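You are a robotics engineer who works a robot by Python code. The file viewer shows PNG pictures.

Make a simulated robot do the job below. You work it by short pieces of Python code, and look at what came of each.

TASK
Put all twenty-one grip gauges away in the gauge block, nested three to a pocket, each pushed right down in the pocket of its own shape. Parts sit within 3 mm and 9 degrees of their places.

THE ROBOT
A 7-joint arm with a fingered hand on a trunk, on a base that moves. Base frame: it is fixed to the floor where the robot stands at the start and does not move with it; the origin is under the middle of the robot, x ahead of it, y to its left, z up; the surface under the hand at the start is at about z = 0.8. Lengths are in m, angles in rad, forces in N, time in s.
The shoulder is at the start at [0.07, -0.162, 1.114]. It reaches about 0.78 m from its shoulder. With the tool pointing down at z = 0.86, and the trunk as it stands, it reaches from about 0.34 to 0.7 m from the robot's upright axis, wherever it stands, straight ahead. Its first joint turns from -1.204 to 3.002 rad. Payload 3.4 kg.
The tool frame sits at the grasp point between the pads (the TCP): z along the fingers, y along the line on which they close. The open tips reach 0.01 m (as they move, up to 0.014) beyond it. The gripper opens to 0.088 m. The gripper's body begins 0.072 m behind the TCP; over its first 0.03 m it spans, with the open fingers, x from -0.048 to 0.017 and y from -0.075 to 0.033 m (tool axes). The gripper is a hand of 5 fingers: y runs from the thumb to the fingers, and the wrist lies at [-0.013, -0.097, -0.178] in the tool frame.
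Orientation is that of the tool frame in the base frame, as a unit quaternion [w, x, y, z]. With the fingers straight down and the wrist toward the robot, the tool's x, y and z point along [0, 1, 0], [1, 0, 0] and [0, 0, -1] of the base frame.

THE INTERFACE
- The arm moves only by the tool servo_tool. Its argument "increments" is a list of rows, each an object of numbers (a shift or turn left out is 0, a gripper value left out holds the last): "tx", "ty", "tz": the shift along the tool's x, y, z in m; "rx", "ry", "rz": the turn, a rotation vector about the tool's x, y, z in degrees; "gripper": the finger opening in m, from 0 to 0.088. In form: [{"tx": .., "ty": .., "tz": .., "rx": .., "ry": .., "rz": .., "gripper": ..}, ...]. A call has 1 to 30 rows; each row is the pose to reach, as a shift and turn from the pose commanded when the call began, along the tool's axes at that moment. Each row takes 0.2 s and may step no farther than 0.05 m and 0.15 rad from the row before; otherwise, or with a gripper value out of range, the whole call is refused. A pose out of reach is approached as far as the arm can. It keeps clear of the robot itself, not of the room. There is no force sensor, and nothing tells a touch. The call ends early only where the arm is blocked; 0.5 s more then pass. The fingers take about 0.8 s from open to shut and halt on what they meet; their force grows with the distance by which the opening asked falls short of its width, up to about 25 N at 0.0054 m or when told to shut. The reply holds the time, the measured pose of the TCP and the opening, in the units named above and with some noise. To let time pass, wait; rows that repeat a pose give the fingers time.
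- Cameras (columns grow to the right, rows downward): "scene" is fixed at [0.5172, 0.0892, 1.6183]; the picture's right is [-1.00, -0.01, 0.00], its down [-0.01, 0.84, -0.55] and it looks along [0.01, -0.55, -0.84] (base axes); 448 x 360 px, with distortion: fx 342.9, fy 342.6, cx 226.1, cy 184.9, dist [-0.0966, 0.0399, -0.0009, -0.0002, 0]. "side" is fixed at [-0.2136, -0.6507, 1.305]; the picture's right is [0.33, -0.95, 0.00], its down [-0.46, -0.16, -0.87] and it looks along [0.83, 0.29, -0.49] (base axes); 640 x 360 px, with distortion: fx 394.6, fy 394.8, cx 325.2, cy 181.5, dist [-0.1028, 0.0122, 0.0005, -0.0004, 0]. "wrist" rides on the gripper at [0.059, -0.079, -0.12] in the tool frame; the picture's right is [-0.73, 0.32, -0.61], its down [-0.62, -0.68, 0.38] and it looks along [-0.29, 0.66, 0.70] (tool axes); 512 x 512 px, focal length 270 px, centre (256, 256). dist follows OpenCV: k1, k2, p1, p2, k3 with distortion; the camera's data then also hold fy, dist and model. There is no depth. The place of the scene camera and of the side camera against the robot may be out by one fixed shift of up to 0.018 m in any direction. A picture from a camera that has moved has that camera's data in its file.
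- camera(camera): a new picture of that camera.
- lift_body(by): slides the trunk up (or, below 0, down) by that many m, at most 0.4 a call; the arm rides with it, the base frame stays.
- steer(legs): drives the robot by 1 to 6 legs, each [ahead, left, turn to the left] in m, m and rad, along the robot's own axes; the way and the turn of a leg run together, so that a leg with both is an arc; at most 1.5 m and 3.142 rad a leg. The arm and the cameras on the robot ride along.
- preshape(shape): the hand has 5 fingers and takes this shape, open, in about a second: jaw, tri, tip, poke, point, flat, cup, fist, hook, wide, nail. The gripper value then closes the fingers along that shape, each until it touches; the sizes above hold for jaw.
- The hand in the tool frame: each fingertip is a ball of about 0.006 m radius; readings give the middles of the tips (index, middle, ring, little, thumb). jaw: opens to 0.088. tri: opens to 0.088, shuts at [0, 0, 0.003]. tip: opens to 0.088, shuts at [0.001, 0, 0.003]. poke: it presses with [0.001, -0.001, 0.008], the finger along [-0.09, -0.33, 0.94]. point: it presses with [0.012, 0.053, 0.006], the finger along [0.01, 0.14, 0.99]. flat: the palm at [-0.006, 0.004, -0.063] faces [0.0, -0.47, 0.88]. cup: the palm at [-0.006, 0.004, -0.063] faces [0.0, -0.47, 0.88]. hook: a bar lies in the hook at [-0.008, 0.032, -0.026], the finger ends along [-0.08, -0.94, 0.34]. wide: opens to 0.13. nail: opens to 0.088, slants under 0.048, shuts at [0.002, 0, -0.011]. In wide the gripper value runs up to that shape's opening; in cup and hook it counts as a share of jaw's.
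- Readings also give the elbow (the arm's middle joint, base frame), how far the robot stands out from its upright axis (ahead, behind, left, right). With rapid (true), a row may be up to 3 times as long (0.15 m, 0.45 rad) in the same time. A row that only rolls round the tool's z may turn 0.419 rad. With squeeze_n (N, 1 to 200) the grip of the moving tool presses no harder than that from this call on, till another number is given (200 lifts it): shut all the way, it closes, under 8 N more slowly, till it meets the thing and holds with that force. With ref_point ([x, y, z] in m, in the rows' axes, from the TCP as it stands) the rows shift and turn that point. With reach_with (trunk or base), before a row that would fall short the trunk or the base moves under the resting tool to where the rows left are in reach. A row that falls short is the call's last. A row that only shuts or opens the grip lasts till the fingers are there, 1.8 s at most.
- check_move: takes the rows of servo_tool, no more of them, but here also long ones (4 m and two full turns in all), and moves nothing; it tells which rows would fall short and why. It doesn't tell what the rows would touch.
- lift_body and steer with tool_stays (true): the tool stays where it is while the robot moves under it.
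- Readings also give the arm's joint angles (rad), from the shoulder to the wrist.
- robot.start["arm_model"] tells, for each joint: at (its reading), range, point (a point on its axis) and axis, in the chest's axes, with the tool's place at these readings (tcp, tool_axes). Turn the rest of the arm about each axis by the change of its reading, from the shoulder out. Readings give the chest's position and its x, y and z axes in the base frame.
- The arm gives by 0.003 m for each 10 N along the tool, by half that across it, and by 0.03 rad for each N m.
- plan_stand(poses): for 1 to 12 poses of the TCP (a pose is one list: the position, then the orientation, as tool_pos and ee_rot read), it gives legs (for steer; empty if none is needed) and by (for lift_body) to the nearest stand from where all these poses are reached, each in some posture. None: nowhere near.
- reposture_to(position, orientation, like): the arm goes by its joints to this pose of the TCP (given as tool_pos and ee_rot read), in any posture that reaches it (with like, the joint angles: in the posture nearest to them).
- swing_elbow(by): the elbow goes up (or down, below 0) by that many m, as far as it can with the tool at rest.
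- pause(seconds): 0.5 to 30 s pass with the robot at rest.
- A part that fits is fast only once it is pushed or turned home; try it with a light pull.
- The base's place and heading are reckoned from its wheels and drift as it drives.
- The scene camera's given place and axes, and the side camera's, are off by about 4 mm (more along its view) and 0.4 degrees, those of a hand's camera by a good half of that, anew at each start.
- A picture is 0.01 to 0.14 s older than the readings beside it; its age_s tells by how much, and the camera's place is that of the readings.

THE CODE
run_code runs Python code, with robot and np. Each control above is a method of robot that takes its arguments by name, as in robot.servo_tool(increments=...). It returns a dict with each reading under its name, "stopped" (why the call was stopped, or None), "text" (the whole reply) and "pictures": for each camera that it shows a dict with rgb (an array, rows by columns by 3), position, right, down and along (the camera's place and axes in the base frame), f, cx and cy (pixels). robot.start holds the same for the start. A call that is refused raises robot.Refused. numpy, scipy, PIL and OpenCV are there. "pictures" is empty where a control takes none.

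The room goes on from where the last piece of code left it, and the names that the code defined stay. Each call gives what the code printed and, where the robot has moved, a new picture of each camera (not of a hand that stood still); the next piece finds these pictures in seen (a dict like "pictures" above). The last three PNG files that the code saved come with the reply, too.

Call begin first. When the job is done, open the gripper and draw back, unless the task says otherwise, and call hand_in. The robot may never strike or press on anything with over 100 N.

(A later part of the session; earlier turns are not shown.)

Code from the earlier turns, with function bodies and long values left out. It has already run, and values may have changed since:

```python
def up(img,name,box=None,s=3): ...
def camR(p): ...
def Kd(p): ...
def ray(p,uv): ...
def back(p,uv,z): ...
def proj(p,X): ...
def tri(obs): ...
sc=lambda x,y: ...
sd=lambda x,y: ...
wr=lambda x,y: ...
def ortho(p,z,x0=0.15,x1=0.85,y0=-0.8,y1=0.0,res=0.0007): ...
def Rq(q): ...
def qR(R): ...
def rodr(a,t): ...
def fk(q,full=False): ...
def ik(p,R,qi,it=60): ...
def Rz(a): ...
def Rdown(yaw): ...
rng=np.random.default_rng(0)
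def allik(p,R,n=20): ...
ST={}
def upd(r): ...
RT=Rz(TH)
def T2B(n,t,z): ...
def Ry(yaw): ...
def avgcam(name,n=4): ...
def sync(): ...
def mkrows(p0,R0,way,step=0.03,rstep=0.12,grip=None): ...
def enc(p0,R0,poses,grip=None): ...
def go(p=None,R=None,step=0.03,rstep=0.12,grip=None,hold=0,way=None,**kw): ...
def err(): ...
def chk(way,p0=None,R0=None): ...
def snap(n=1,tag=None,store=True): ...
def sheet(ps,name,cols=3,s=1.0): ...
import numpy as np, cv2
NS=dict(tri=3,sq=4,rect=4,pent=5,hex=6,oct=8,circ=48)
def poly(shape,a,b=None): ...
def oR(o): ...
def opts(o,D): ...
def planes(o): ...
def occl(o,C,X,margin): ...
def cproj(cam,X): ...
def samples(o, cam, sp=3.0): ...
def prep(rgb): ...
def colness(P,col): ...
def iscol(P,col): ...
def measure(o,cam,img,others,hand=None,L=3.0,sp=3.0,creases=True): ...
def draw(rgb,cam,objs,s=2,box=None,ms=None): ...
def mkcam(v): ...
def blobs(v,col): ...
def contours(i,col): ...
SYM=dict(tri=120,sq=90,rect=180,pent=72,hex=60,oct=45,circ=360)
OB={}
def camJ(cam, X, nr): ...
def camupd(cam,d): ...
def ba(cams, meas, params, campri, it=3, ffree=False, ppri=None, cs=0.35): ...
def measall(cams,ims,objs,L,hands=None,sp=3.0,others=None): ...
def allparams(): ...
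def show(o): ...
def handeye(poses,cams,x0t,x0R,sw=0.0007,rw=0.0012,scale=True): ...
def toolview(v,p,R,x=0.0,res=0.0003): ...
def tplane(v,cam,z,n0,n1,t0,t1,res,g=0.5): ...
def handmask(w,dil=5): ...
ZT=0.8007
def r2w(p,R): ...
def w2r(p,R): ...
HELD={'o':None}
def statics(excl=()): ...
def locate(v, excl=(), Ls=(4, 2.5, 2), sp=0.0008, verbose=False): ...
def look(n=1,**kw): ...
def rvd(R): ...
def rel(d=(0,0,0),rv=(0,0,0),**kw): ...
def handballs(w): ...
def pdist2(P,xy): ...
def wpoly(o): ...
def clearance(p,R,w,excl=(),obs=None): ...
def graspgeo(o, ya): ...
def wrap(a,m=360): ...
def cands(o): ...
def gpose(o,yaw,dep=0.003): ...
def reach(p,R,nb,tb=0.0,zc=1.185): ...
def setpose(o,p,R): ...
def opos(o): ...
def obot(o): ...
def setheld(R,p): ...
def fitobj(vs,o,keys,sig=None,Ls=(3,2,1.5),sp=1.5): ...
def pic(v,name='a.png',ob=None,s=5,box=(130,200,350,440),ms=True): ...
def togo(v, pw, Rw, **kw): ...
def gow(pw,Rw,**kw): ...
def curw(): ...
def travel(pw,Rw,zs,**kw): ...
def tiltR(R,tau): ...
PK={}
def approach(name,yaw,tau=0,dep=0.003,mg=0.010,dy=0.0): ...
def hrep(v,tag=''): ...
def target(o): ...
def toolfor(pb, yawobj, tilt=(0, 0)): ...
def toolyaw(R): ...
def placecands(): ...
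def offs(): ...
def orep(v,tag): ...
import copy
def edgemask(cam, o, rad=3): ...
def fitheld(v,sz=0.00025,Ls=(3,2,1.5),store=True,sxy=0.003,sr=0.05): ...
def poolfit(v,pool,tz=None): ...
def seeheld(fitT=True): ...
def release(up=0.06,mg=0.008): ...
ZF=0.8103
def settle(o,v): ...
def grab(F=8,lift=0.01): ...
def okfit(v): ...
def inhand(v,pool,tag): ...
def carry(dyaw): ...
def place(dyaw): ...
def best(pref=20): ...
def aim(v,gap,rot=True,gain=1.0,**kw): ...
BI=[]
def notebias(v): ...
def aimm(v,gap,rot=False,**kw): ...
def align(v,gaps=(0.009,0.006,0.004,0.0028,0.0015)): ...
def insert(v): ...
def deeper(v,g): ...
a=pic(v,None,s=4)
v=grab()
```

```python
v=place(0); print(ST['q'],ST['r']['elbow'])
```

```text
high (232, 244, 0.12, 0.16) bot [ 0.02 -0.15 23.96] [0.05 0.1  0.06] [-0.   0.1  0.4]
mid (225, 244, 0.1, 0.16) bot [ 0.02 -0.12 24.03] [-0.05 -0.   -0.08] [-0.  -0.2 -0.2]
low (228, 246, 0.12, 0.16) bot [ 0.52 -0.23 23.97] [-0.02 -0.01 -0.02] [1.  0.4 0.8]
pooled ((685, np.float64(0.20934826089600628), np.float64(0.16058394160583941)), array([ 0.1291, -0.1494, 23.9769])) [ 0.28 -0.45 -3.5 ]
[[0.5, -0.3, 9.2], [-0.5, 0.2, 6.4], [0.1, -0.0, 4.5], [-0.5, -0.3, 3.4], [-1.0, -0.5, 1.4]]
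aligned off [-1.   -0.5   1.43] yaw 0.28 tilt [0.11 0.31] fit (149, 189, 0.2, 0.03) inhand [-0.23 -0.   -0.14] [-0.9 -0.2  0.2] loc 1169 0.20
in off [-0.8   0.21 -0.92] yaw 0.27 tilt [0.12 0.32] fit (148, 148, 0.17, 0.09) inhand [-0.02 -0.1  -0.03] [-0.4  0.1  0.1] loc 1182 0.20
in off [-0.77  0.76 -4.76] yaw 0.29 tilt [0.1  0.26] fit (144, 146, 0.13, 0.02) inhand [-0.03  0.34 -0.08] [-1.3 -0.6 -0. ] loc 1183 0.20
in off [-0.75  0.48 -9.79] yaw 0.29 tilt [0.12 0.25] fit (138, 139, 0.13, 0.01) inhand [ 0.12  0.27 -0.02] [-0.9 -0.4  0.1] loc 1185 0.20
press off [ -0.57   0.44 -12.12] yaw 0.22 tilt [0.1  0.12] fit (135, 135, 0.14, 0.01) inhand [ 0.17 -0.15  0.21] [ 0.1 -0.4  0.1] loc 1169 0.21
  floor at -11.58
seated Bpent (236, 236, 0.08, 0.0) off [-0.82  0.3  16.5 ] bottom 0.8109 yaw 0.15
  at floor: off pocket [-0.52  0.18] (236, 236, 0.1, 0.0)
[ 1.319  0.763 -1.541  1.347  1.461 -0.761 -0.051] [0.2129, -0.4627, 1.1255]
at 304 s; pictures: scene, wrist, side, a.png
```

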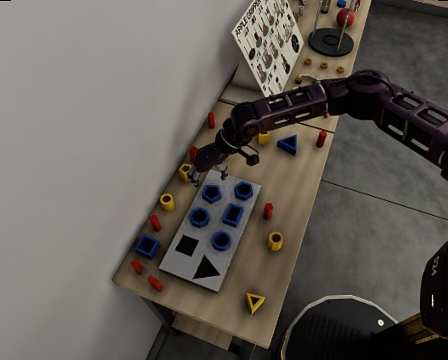

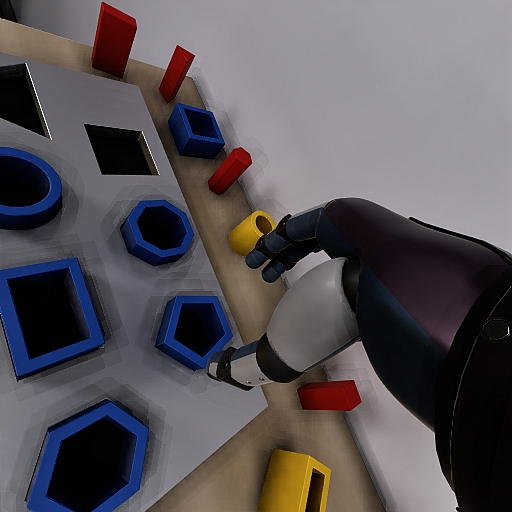

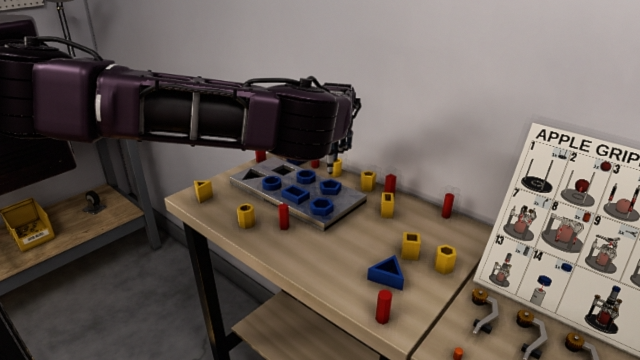

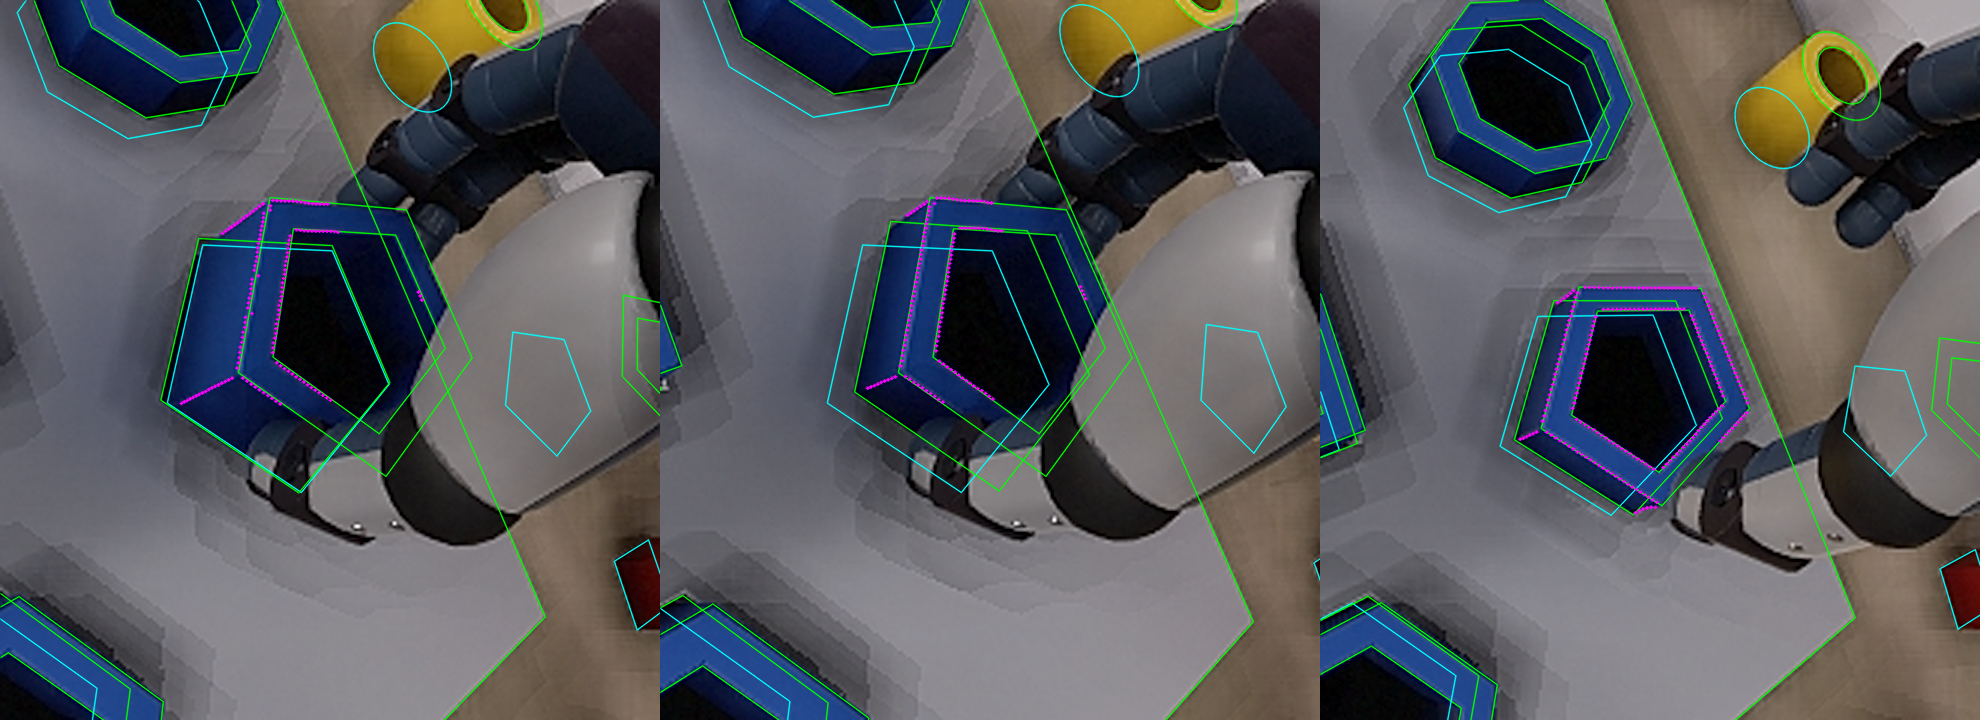

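```python
def aimm(v,gap,rot=False,**kw):
    o=HELD['o'];T=target(o); b=obot(o); tg=np.array([T['x'],T['y'],T['z']+gap])
    p,R=toolfor(tg,o['yaw']-np.radians(offs()[1]))
    if not rot: R=v['wR']; p=v['wp']+tg-b
    bias=0.55*np.mean(BI[-7:],0)+0.45*BI[-1]
    rel(p-bias-curw()[0],rvd(R@v['wR'].T),**kw)
def align(v,gaps=(0.009,0.005,0.003,0.0013)):
    BI.clear(); notebias(v); log=[]
    for i,g in enumerate(list(gaps)+[0.0021,0.0013,0.0021,0.0013,0.0021,0.0013]):
        e,dy,tl=offs(); rot=abs(dy)>0.35 or np.abs(tl).max()>0.35
        aimm(v,g,rot=rot,step=0.005); v=notebias(seeheld()); log.append(offs()[0].round(1).tolist())
        if i>=len(gaps)-1 and np.hypot(*offs()[0][:2])<0.55: break
    print(log); orep(v,'aligned'); return v
v=approach('Btri',-45.3); a=pic(v,None,s=4); v=grab(); sheet([a,pic(v,None,s=4)],'a.png',2); print(placecands(),ST['q'],RT.T@ST['r']['elbow'])
```

```text
Btri width 57.3 clear (np.float64(0.03569148269825287), 'Ysq')
loc (390, np.float64(0.1757097627121417), np.float64(0.02564102564102564)) [0.3216 0.3683 0.7438] part (343, 345, 0.1, 0.0) [-0.1482  0.0267  0.    ] 0.052575900272090505
above [-0.0813  0.5281 16.9737]
at [ 0.9426 -2.0139  0.4756] [-0.0084 -0.0915  0.0704]
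at [0.6184 0.439  0.2841]
at [0.507  0.0938 0.7493]
closed 0.0539 [[0.0063, 0.0318, 0.0026], [-0.0075, 0.0316, 0.0027], [0.0001, -0.0333, 0.0033]]
closed fit (272, 308, 0.16, 0.01) moved [0.08 1.01 0.  ] [-0.4  -0.38 -1.03] | t [-0.08  8.49 -2.42] tilt [-0.4  -0.38] bot z 0.8005 w 0.0527
lifted fit (272, 307, 0.14, 0.0) moved [0.02 0.04 0.04] [-0.06  0.5  -0.01] | t [-0.04  8.46 -2.45] tilt [-0.34  0.57] bot z 0.8092 w 0.0527
[(np.float64(0.8), 120, 34, 'Bcirc')] [ 1.101  1.335 -1.632  1.819  0.586 -1.065  1.688] [ 0.2206 -0.4565  1.1372]
at 316 s; pictures: scene, wrist, side, a.png
```

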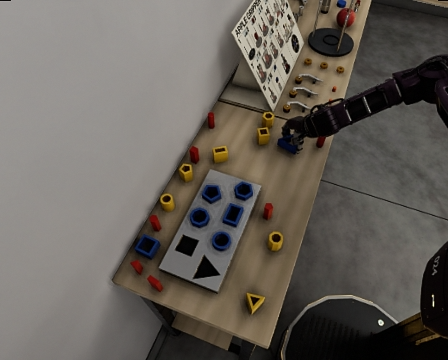

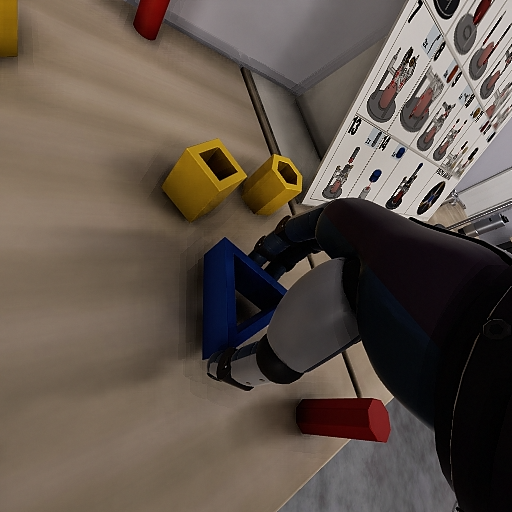

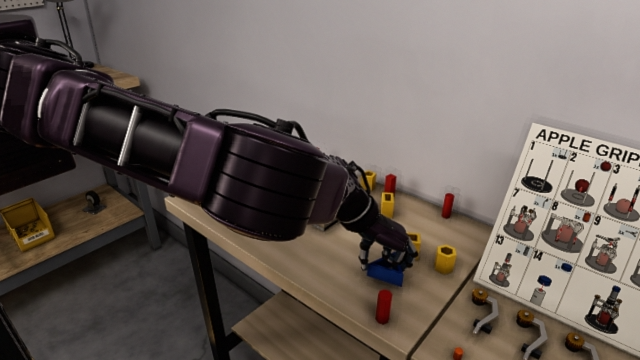

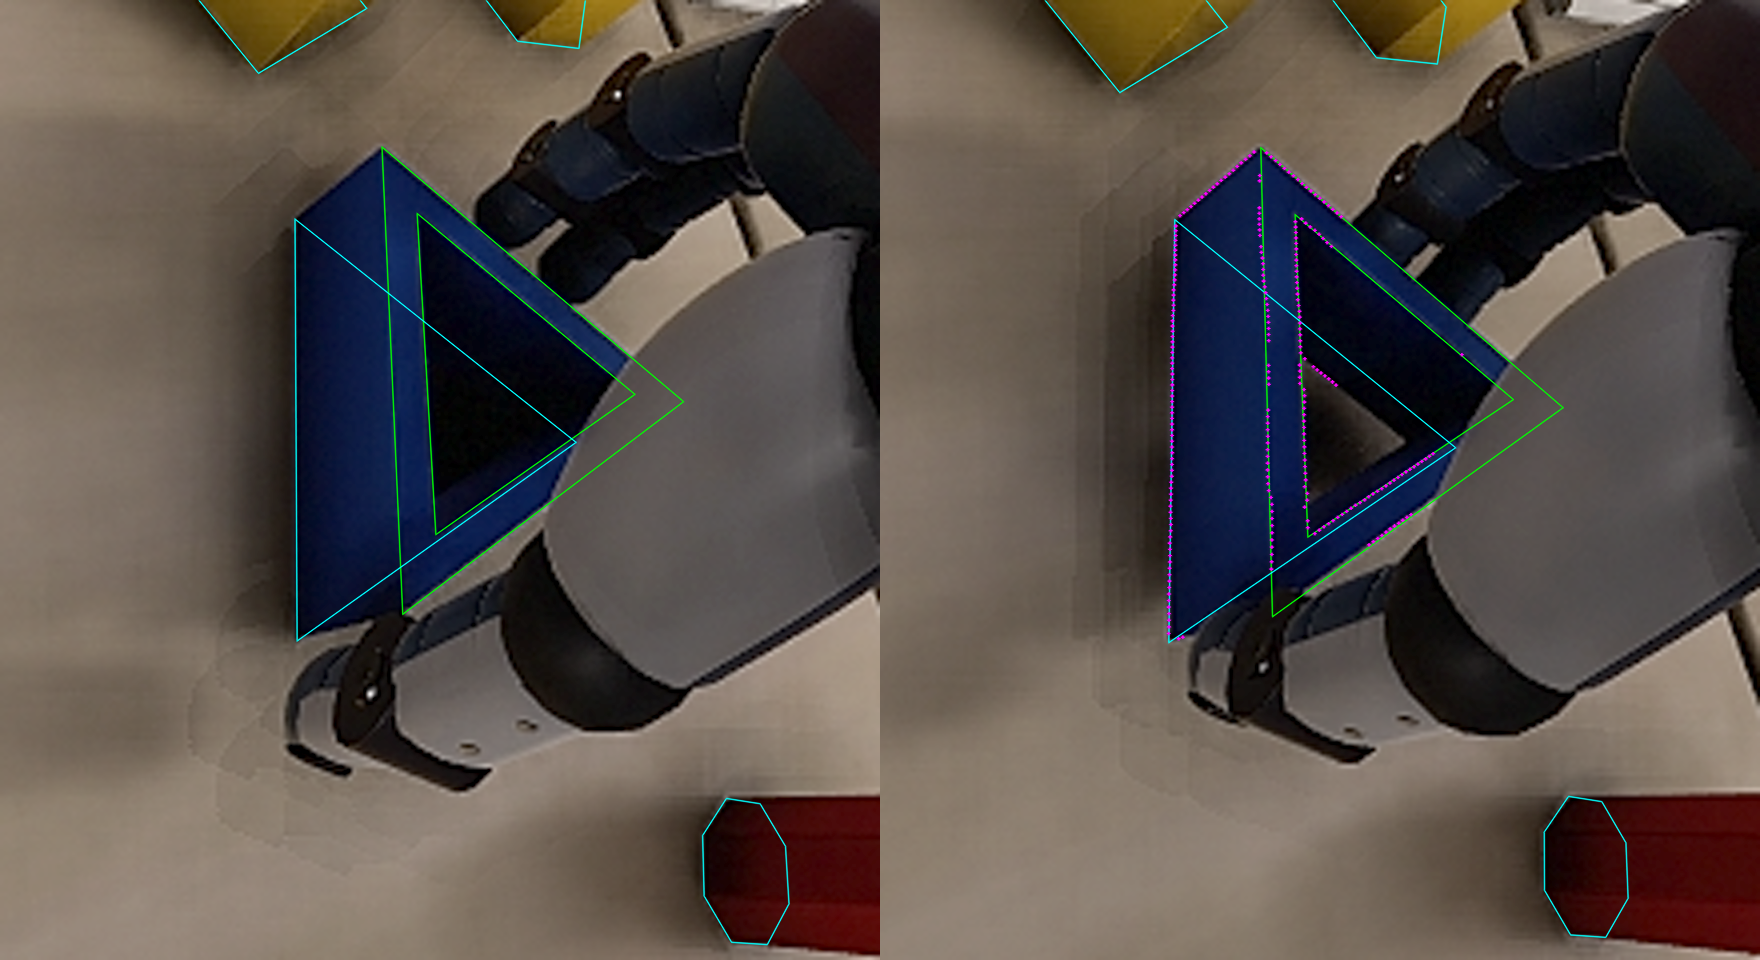

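```python
def creep(s=5):
    upd(robot.pause(seconds=s)); v=look(); fitheld(v,Ls=(5,3,2,1.5)); hrep(v,'wait')
    if np.abs(v['hd']).max()>1.0 or np.abs(v['hr']).max()>2.5: pic(v); raise RuntimeError('creeps')
    return v
v=creep(); v=place(120); print(ST['q'],ST['r']['elbow'])
```

```text
wait fit (50, 257, 0.26, 0.34) moved [ 0.26 -1.71  0.02] [ 3.92 -0.3  14.06] | t [-0.49 10.13 -2.48] tilt [3.36 0.57] bot z 0.8109 w 0.0252
Traceback (most recent call last):
  File "code41", line 6, in <module>
    v=creep(); v=place(120); print(ST['q'],ST['r']['elbow'])
  File "code41", line 4, in creep
    if np.abs(v['hd']).max()>1.0 or np.abs(v['hr']).max()>2.5: pic(v); raise RuntimeError('creeps')
                                                                       ^^^^^^^^^^^^^^^^^^^^^^^^^^^^
RuntimeError: creeps
at 322 s; pictures: scene, wrist, side, a.png
```

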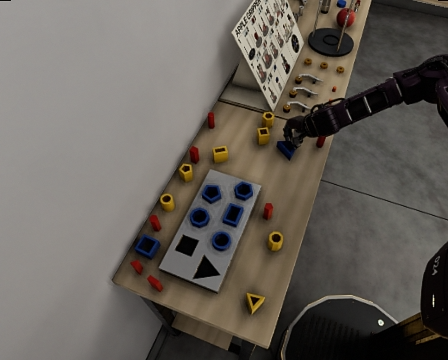

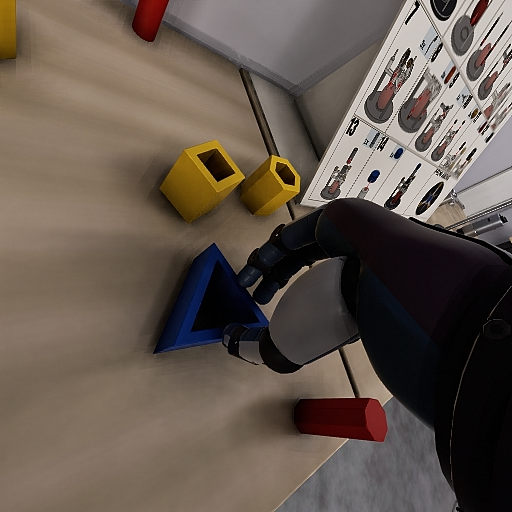

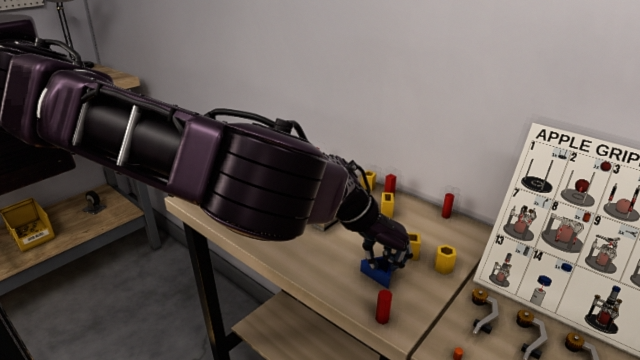

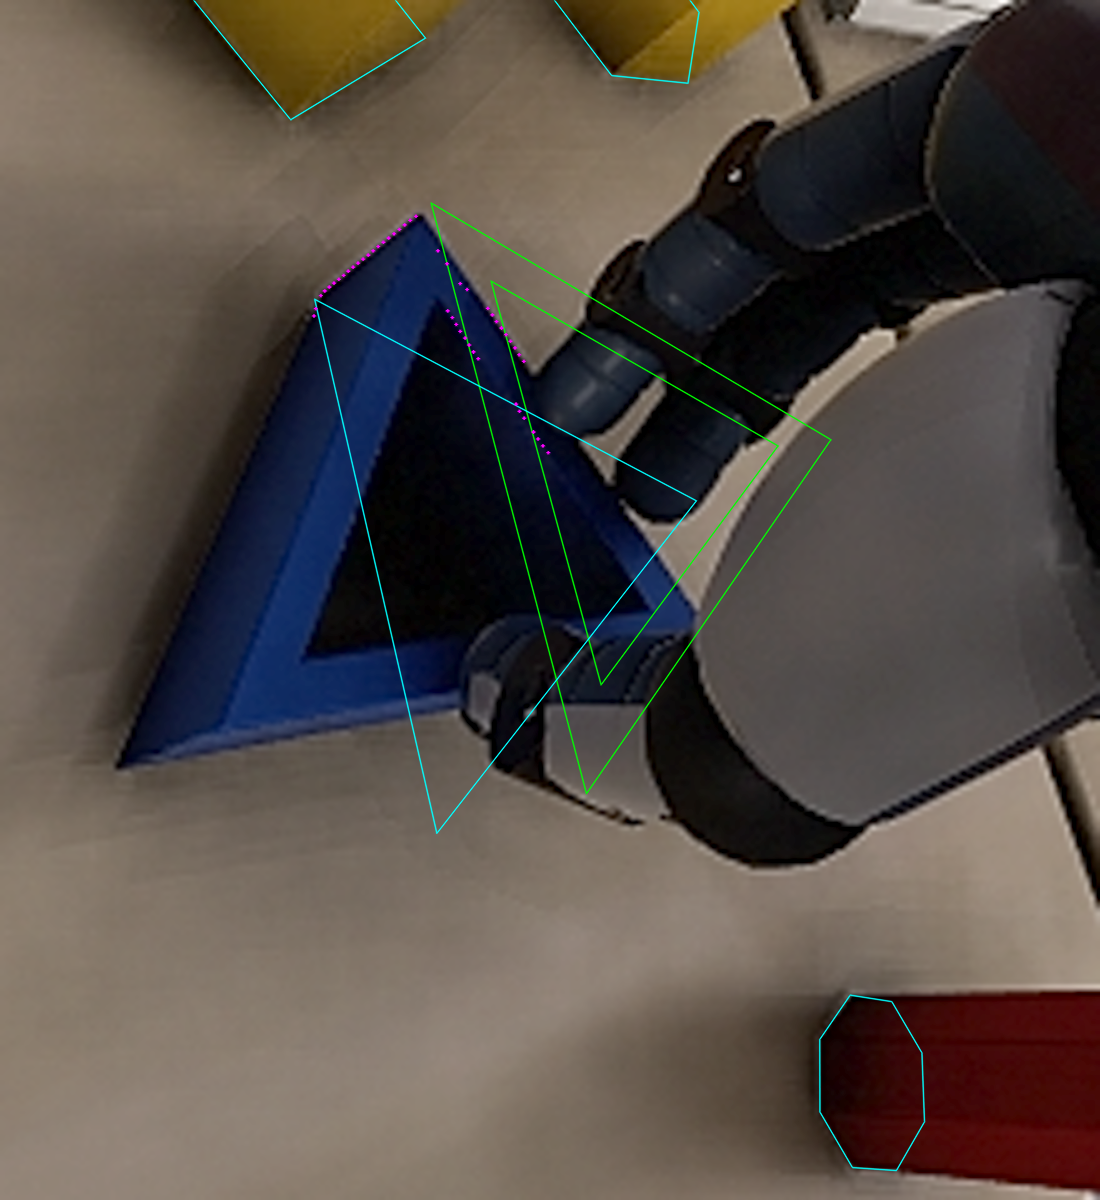

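```python
o=OB['Btri']; HELD['o']=None; o['held']=False; o['lost']=True
go(grip=0.04,hold=1); rel((0,0,0.06),step=0.01)
def refind(o,v,rad=0.03,yaws=None):
    # upright part standing on the table: search place and turn by colour silhouette
    o.update(rx=0,ry=0,z=ZT+o['h']); m=iscol(v['im'],o['col'])&~v['hm']
    n=NS[o['shape']]; D=np.array([[0,j,0,hf] for j in range(n) for hf in (0,1)],float); Di=np.array([[1,j,0,0] for j in range(n)],float)
    def score(x):
        o2=dict(o,x=x[0],y=x[1],yaw=x[2]); a=np.zeros((512,512),np.uint8)
        cv2.fillConvexPoly(a,cv2.convexHull(cproj(v['cam'],opts(o2,D))[0].round().astype(np.int32)),1)
        if 'ai' in o: cv2.fillConvexPoly(a,cproj(v['cam'],opts(o2,Di))[0].round().astype(np.int32),0)
        a=(a>0)&~v['hm']; return (a&m).sum()-(a&~m).sum()
    x=np.array([o['x'],o['y'],o['yaw']]); bs=score(x); sy=np.radians(SYM[o['shape']])
    for s,sa,N in ((rad,sy/2,1500),(0.006,0.2,400),(0.002,0.06,300)):
        x0=x.copy()
        for i in range(N):
            c=(x0 if s==rad else x)+rng.uniform(-1,1,3)*[s,s,sa]; sc_=score(c)
            if sc_>bs: bs,x=sc_,c
    o.update(x=x[0],y=x[1],yaw=x[2],lost=False); st,v['hms']=fitobj(v,o,['x','y','yaw'],None,Ls=(4,3,2)); print(st,show(o),RT.T@opos(o))
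v=look(); refind(o,v); pic(v,box=(60,150,350,440),s=4)
def options(k,tau=0,nbs=(0.06,0.12)):
    o=OB[k]; s=k
    for yaw,m in cands(o):
        p,R,w=gpose(o,yaw); R=tiltR(R,tau); c,who=clearance(p,R,w+0.008,[o])
        s+=' | %.1f%s w%.0f c%.0f %s %s'%(yaw,m,w*1e3,c*1e3,who if c<0.008 else '',''.join('ab'[i] if reach(p,R,nb) else '-' for i,nb in enumerate(nbs)) if c>-0.004 else '')
    print(s)
options('Btri')
```

```text
(283, 296, 0.09, 0.0) Btri   0.3299 -0.5673 0.8282 yaw   52.6 a 19.06 ai 13.43 h 27.48 [ 0.5106 -0.4123  0.8282]
Btri | -67.4F w57 c43  ab | -7.4V w51 c3 Ysq ab | 52.6F w57 c26  ab | 112.6V w51 c-6 poster
at 325 s; pictures: scene, wrist, side, a.png
```

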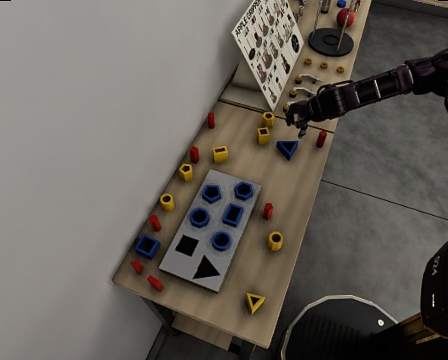

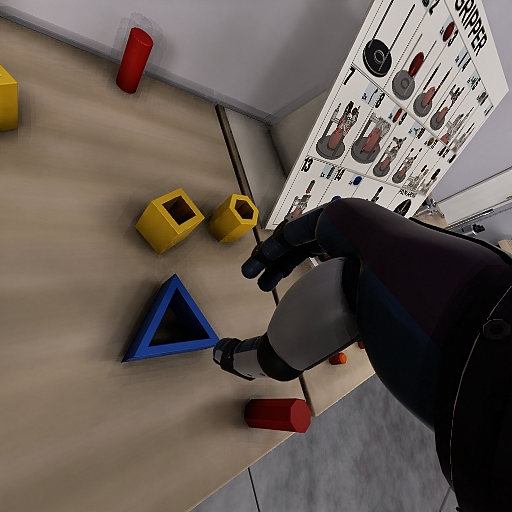

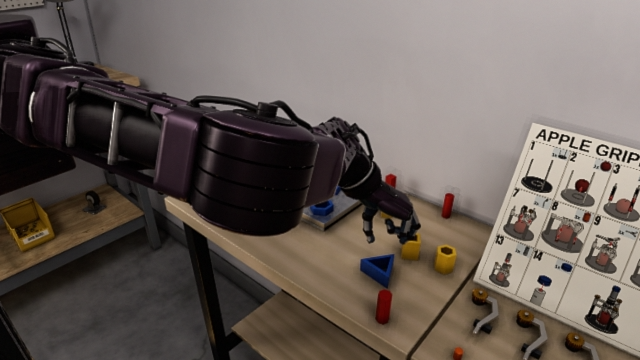

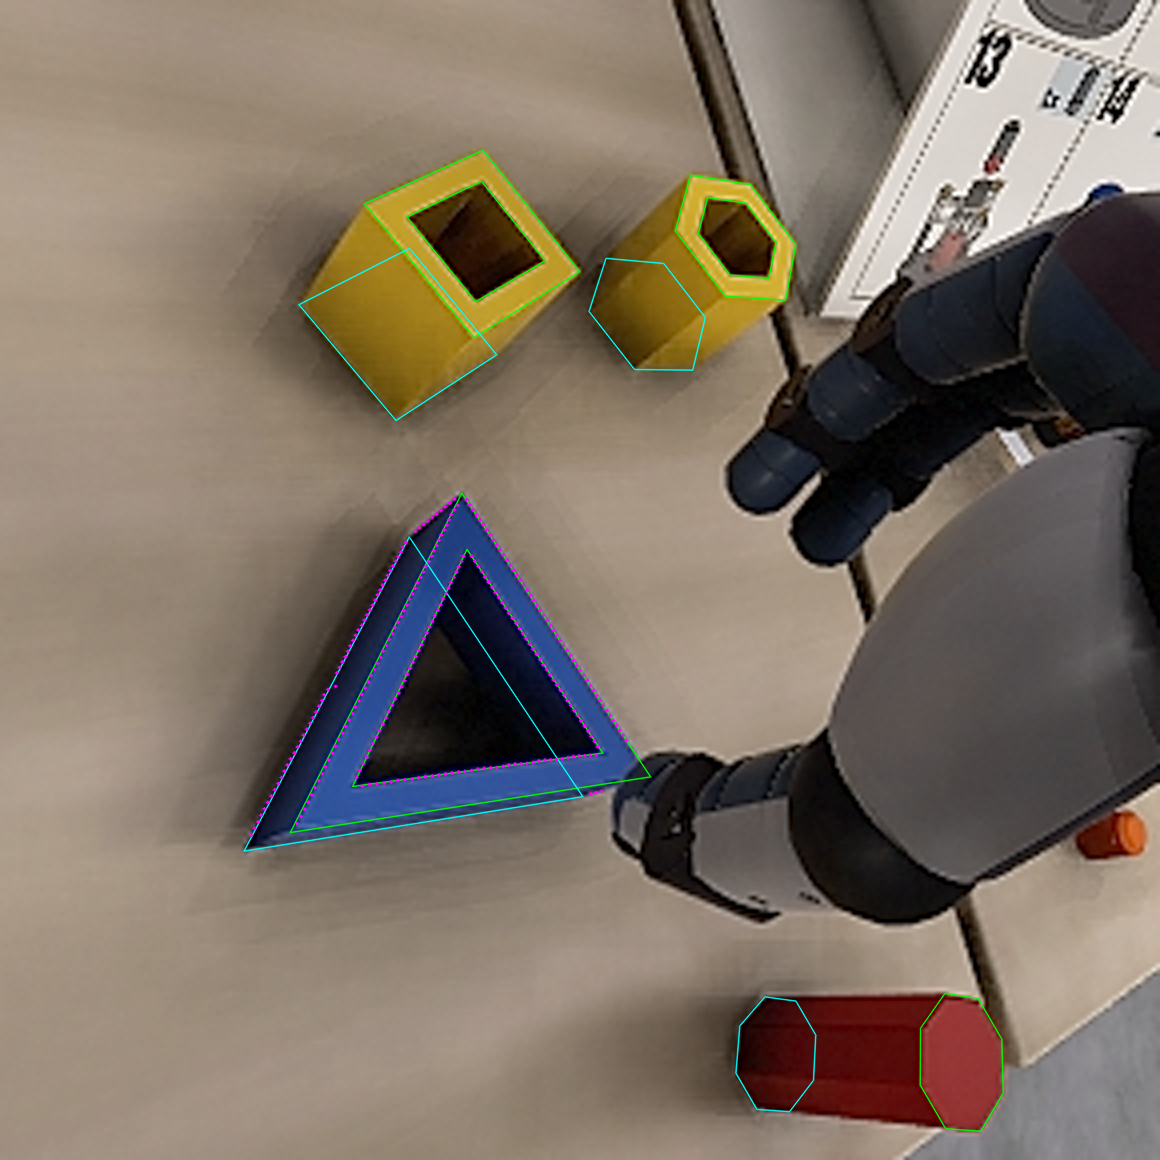

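```python
def approach(name,yaw,tau=0,dep=0.003,mg=0.010,dy=0.0,zs=0.905,R=None):
    o=OB[name]; Rg=R
    def gp(yaw):
        p,R,w=gpose(o,yaw,dep); R=tiltR(R,tau) if Rg is None else Rg(R); return p+R[:,1]*dy,R,w
    p,R,w=gp(yaw); c=clearance(p,R,w+mg,[o]); print(name,'width %.1f'%(w*1e3),'clear %.1f %s'%(c[0]*1e3,c[1]))
    back_=-RT[:,0]*max(0,0.010-clearance(p,R,w+mg,obs=[])[0]) if clearance(p,R,w+mg,obs=[])[1]=='wall' else np.zeros(3)
    travel(np.array([p[0],p[1],max(0.89,o['z']+0.04)])+back_,R,zs,grip=w+mg)
    v=look(excl=[o]); p0=opos(o); y0=o['yaw']; st,v['hms']=fitobj(v,o,['x','y','yaw'],dict(x=.001,y=.001,yaw=.03))
    print('loc %d %.2f'%v['st'][:2],(v['dC']*1e3).round(1),'part',st,((opos(o)-p0)*1e3).round(2),'%.2f'%np.degrees(o['yaw']-y0))
    if o['shape']!='circ': yaw+=np.degrees(o['yaw']-y0)
    p,R,w=gp(yaw); PK.update(o=o,p=p,R=R,w=w,yaw=yaw,mg=mg); log=[]
    for dz in (0.028,0.015):
        togo(v,p+[0,0,dep+dz]+(back_ if dz>0.02 else 0),R,step=0.012); v=look(); log.append(((v['wp']-p)*1e3).round(1).tolist())
    BI.clear(); notebias(v)
    for i in range(4):
        bias=0.5*np.mean(BI,0)+0.5*BI[-1]
        rel(p-bias-curw()[0],rvd(R@v['wR'].T),step=0.005); v=notebias(look()); log.append(((v['wp']-p)*1e3).round(1).tolist())
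        e=R.T@(v['wp']-p)
        if abs(e[0])<0.0005 and abs(e[1])<0.0008 and abs(e[2])<0.0009: break
    print(log); PK['v']=v; return v
v=approach('Btri',-7.4,mg=0.008,dy=-0.001); a=pic(v,None,s=3); v=grab(F=6,lift=0.005); b=pic(v,None,s=3); v=creep(8); sheet([a,b,pic(v,None,s=3)],'a.png'); print(v['tips'][[0,1,4]],placecands())
```

```text
Btri width 51.1 clear 3.4 Ysq
loc 427 0.17 [0.  1.3 0.1] part (311, 315, 0.11, 0.0) [-0.02 -0.19  0.  ] 0.07
[[2.4, -1.4, 30.7], [-1.0, 0.6, 18.6], [-0.9, 0.9, 0.9], [-0.1, 0.6, -1.1], [-0.1, -0.4, -0.5]]
closed 0.0474 [[0.007, 0.0315, 0.0038], [-0.0072, 0.0252, 0.0039], [-0.0001, -0.0321, 0.0011]]
closed fit (233, 271, 0.11, 0.0) moved [ 0.67 -0.05  0.  ] [ 0.2  -0.92  0.16] | t [ 0.47 -4.78 -3.65] tilt [ 0.2  -0.92] bot z 0.8007 w 0.0436
lifted fit (235, 270, 0.09, 0.0) moved [-0.37 -0.08  0.04] [ 0.31  0.05 -0.28] | t [ 0.23 -5.07 -3.69] tilt [ 0.51 -0.88] bot z 0.8062 w 0.0433
wait fit (236, 270, 0.1, 0.0) moved [-0.01  0.02  0.04] [ 0.03 -0.01  0.01] | t [ 0.24 -5.08 -3.73] tilt [ 0.54 -0.89] bot z 0.8062 w 0.0433
[[ 0.0077  0.0289  0.003 ]
 [-0.0086  0.0261  0.0019]
 [ 0.0002 -0.0284  0.0022]] [(np.float64(-60.2), 0, 13, 'Bcirc'), (np.float64(59.8), 120, 23, 'Bcirc')]
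at 347 s; pictures: scene, wrist, side, a.png
```

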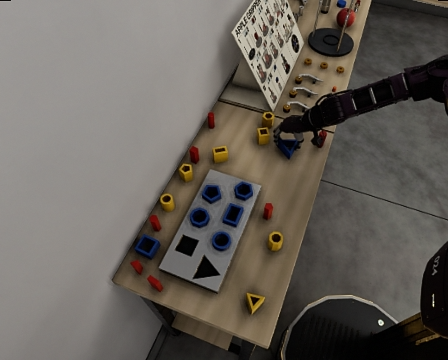

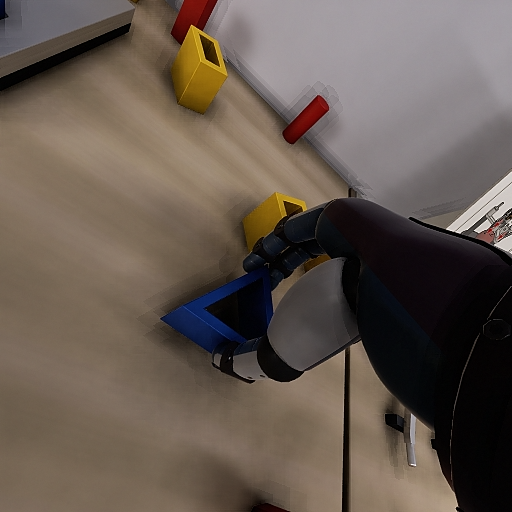

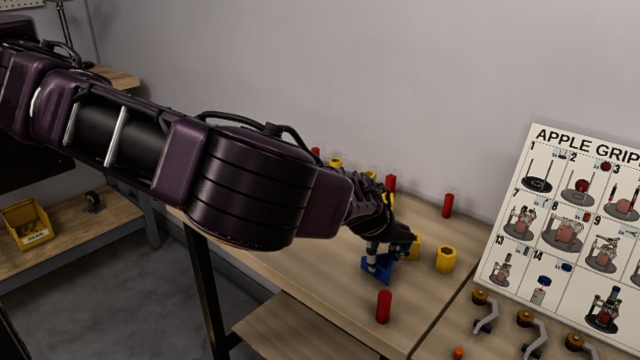

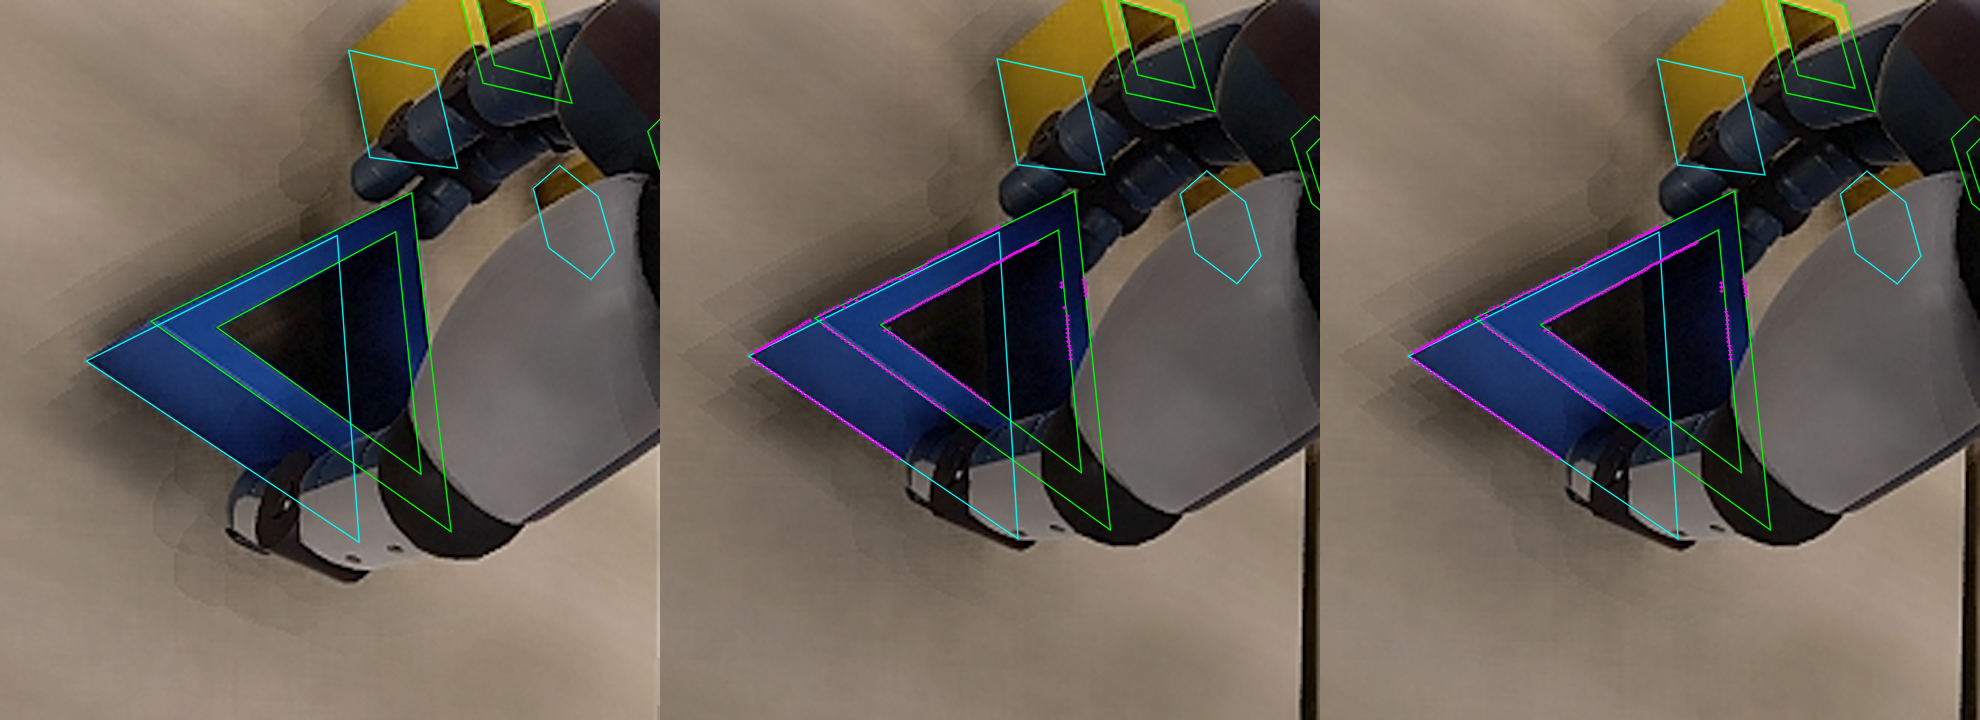

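```python
rel((-0.01,0.01,0.002)); v=creep(8); print(v['tips'][[0,1,4]]); v=place(120); print(ST['q'],ST['r']['elbow'])
```

```text
wait fit (256, 270, 0.09, 0.0) moved [0.04 0.05 0.01] [-0.15  0.04  0.02] | t [ 0.3  -5.07 -3.74] tilt [ 0.42 -0.83] bot z 0.8078 w 0.0433
[[ 0.0077  0.0289  0.003 ]
 [-0.0086  0.0261  0.0019]
 [ 0.0002 -0.0284  0.0022]]
high (247, 250, 0.09, 0.0) bot [ 0.56 -4.7  23.84] [ 0.36  0.18 -0.1 ] [-0.3  0.2  0. ]
mid (191, 200, 0.1, 0.01) bot [ 0.56 -4.59 24.01] [ 0.01  0.07 -0.15] [-0.  -0.1 -0.1]
low (185, 199, 0.06, 0.01) bot [ 0.67 -4.59 23.95] [-0.06  0.09 -0.1 ] [ 0.1 -0.1 -0.1]
pooled ((623, np.float64(0.1043686782316941), np.float64(0.006420545746388443)), array([ 0.5304, -4.5783, 24.0264])) [ 0.21 -4.6  -3.45]
[[-0.6, -0.1, 10.6], [0.8, -2.1, 5.2], [0.0, 0.2, 3.2], [-0.4, -0.2, 1.2]]
aligned off [-0.45 -0.21  1.19] yaw 0.06 tilt [0.05 0.02] fit (127, 155, 0.08, 0.0) inhand [ 0.02  0.04 -0.09] [-0.1  0.  -0. ] loc 274 0.19
in off [ 0.29 -0.13 -1.16] yaw 0.01 tilt [0.1  0.05] fit (127, 127, 0.06, 0.0) inhand [ 0.01  0.06 -0.08] [-0.1  0.   0. ] loc 279 0.18
in off [-0.49 -0.39 -3.95] yaw 0.08 tilt [0.05 0.03] fit (123, 123, 0.07, 0.0) inhand [0.13 0.26 0.05] [-0.1 -0.1  0.2] loc 248 0.19
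in off [  0.33  -0.31 -10.53] yaw 0.08 tilt [0.01 0.07] fit (123, 123, 0.05, 0.0) inhand [ 0.11  0.18 -0.02] [-0.1  0.   0.1] loc 206 0.20
press off [  0.3    0.55 -12.37] yaw 0.03 tilt [ 0.08 -0.02] fit (123, 123, 0.06, 0.0) inhand [ 0.28 -0.12  0.12] [-0.1 -0.2  0.2] loc 221 0.17
  floor at -11.58
seated Btri (254, 254, 0.09, 0.01) off [ 0.16  0.33 16.25] bottom 0.8106 yaw 0.09
  at floor: off pocket [0.33 0.34] (254, 254, 0.09, 0.01)
[ 1.335  0.445 -1.602  1.518  1.307 -0.785  0.072] [0.2901, -0.3965, 1.1144]
at 377 s; pictures: scene, wrist, side, a.png
```

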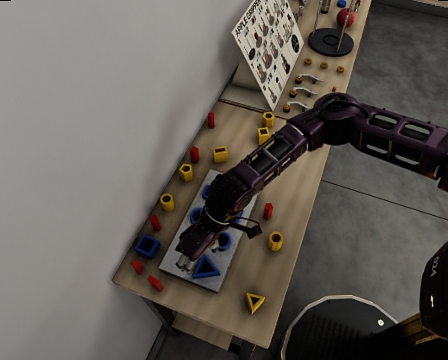

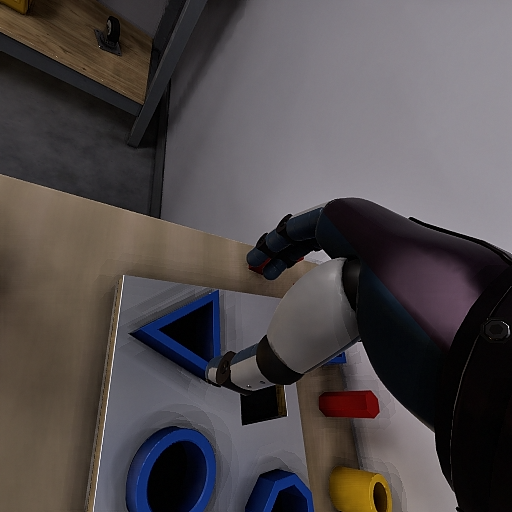

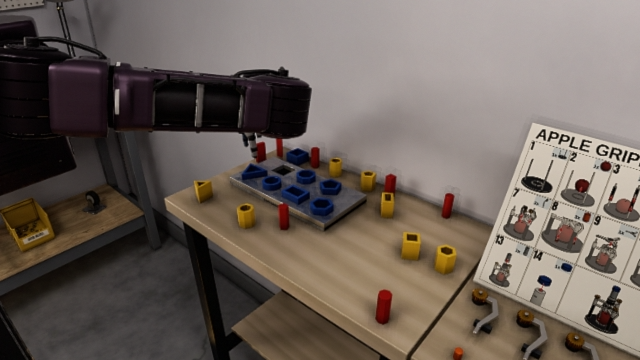

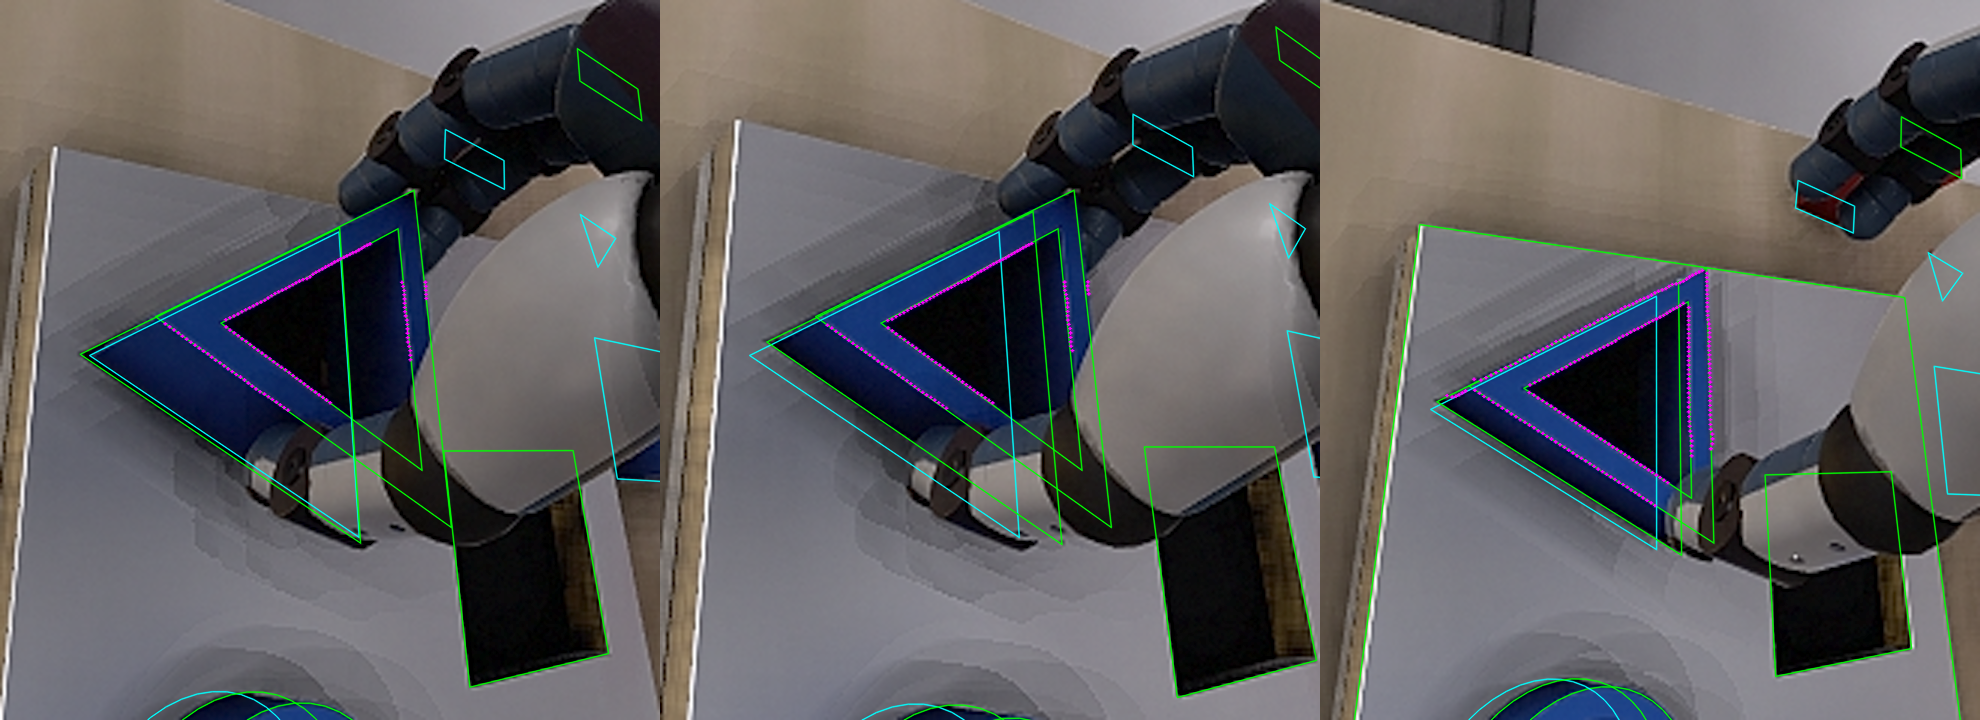

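```python
def survey(lst,freez=True,thr=0.35):
    vs=[]
    for n,t,z,y in lst:
        try: travel(T2B(n,t,z),Ry(y),0.915)
        except RuntimeError: continue
        vs.append(look())
    ob=statics(); old=copy.deepcopy({o['name']:o for o in ob}); cams=[v['cam'] for v in vs]
    pri=[(c['C'].copy(),c['R'].copy(),0.001,0.003) for c in cams]
    def run(fz):
        ps=[];pp=[]
        for o in ob:
            if o['col'] in 'PK': continue
            for k in ['x','y']+(['yaw'] if o['shape']!='circ' else [])+(['z'] if fz and o.get('seated') else []):
                ps.append([(o,k)]); pp.append((old[o['name']][k],(0.0003 if k!='yaw' else 0.01)*(5 if o.get('seated') else 0.3)))
        for L in (3,2,2):
            ms=measall(cams,[v['im'] for v in vs],ob,L,[v['hm'] for v in vs],sp=2.5); st=ba(cams,ms,ps,pri,it=3,ppri=pp)
        return st,ms
    if freez:
        st,ms=run(True); print('bottoms',{o['name']:round((o['z']-o['h']-ZF)*1e3,2) for o in ob if o.get('seated')})
        for o in ob:
            if o.get('seated'): o['z']=old[o['name']]['z']
    st,ms=run(False); print(st)
    for o in ob:
        d=(opos(o)-opos(old[o['name']]))[:2]*1e3; dy=np.degrees(o['yaw']-old[o['name']]['yaw'])
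        if np.abs(d).max()>thr or abs(dy)>0.8: print(o['name'],'changed',d.round(2),round(dy,2))
    print('pocket res',{k:round(float(np.median(np.concatenate([m['r'] for _,o,m in ms if o['name']==k] or [[0]]))),2) for k in OB if k[0] in 'PK'})
    return vs
go(grip=0.02,squeeze_n=8)
vs=survey([(0.62,0.0,0.93,30),(0.64,-0.06,0.93,-15),(0.66,-0.14,0.93,35),(0.60,-0.12,0.93,0),(0.6,-0.22,0.93,45),(0.62,-0.22,0.93,-20)])
for k in ('Ytri','Yoct','Yrect','Rpent','Roct'): options(k)
```

```text
bottoms {'Bpent': np.float64(0.42), 'Bhex': np.float64(0.51), 'Btri': np.float64(0.19), 'Brect': np.float64(0.5), 'Bcirc': np.float64(0.15), 'Boct': np.float64(0.42)}
(7342, np.float64(0.15774247313424522), np.float64(0.01893217107055298))
pocket res {'Ptri': -0.28, 'Psq': 0.01, 'Pcirc': -0.34, 'Poct': -0.22, 'Prect': -0.5, 'Ppent': -0.3, 'Phex': -0.29, 'K': -0.01}
Ytri | -82.5F w37 c72  -- | -22.5V w31 c42  ab | 37.5F w37 c52  ab | 97.5V w31 c71  ab
Yoct | -74.7F w34 c19  -- | -29.7F w34 c25  -- | 15.3F w34 c31  a- | 60.3F w34 c45  ab | 105.3F w34 c36  ab
Yrect | -55.9F w25 c39  ab | 34.1F w41 c7 Rsq ab
Rpent | -105.1V w17 c42  -- | -69.1F w21 c34  a- | -33.1V w17 c29  a- | 2.9F w21 c27  ab | 38.9V w17 c29  ab | 74.9F w21 c36  ab | 110.9V w17 c28  ab
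Roct | -71.3F w20 c195  ab | -26.3F w20 c240  ab | 18.7F w20 c219  ab | 63.7F w20 c210  ab | 108.7F w20 c216  --
at 393 s; pictures: scene, wrist, side
```

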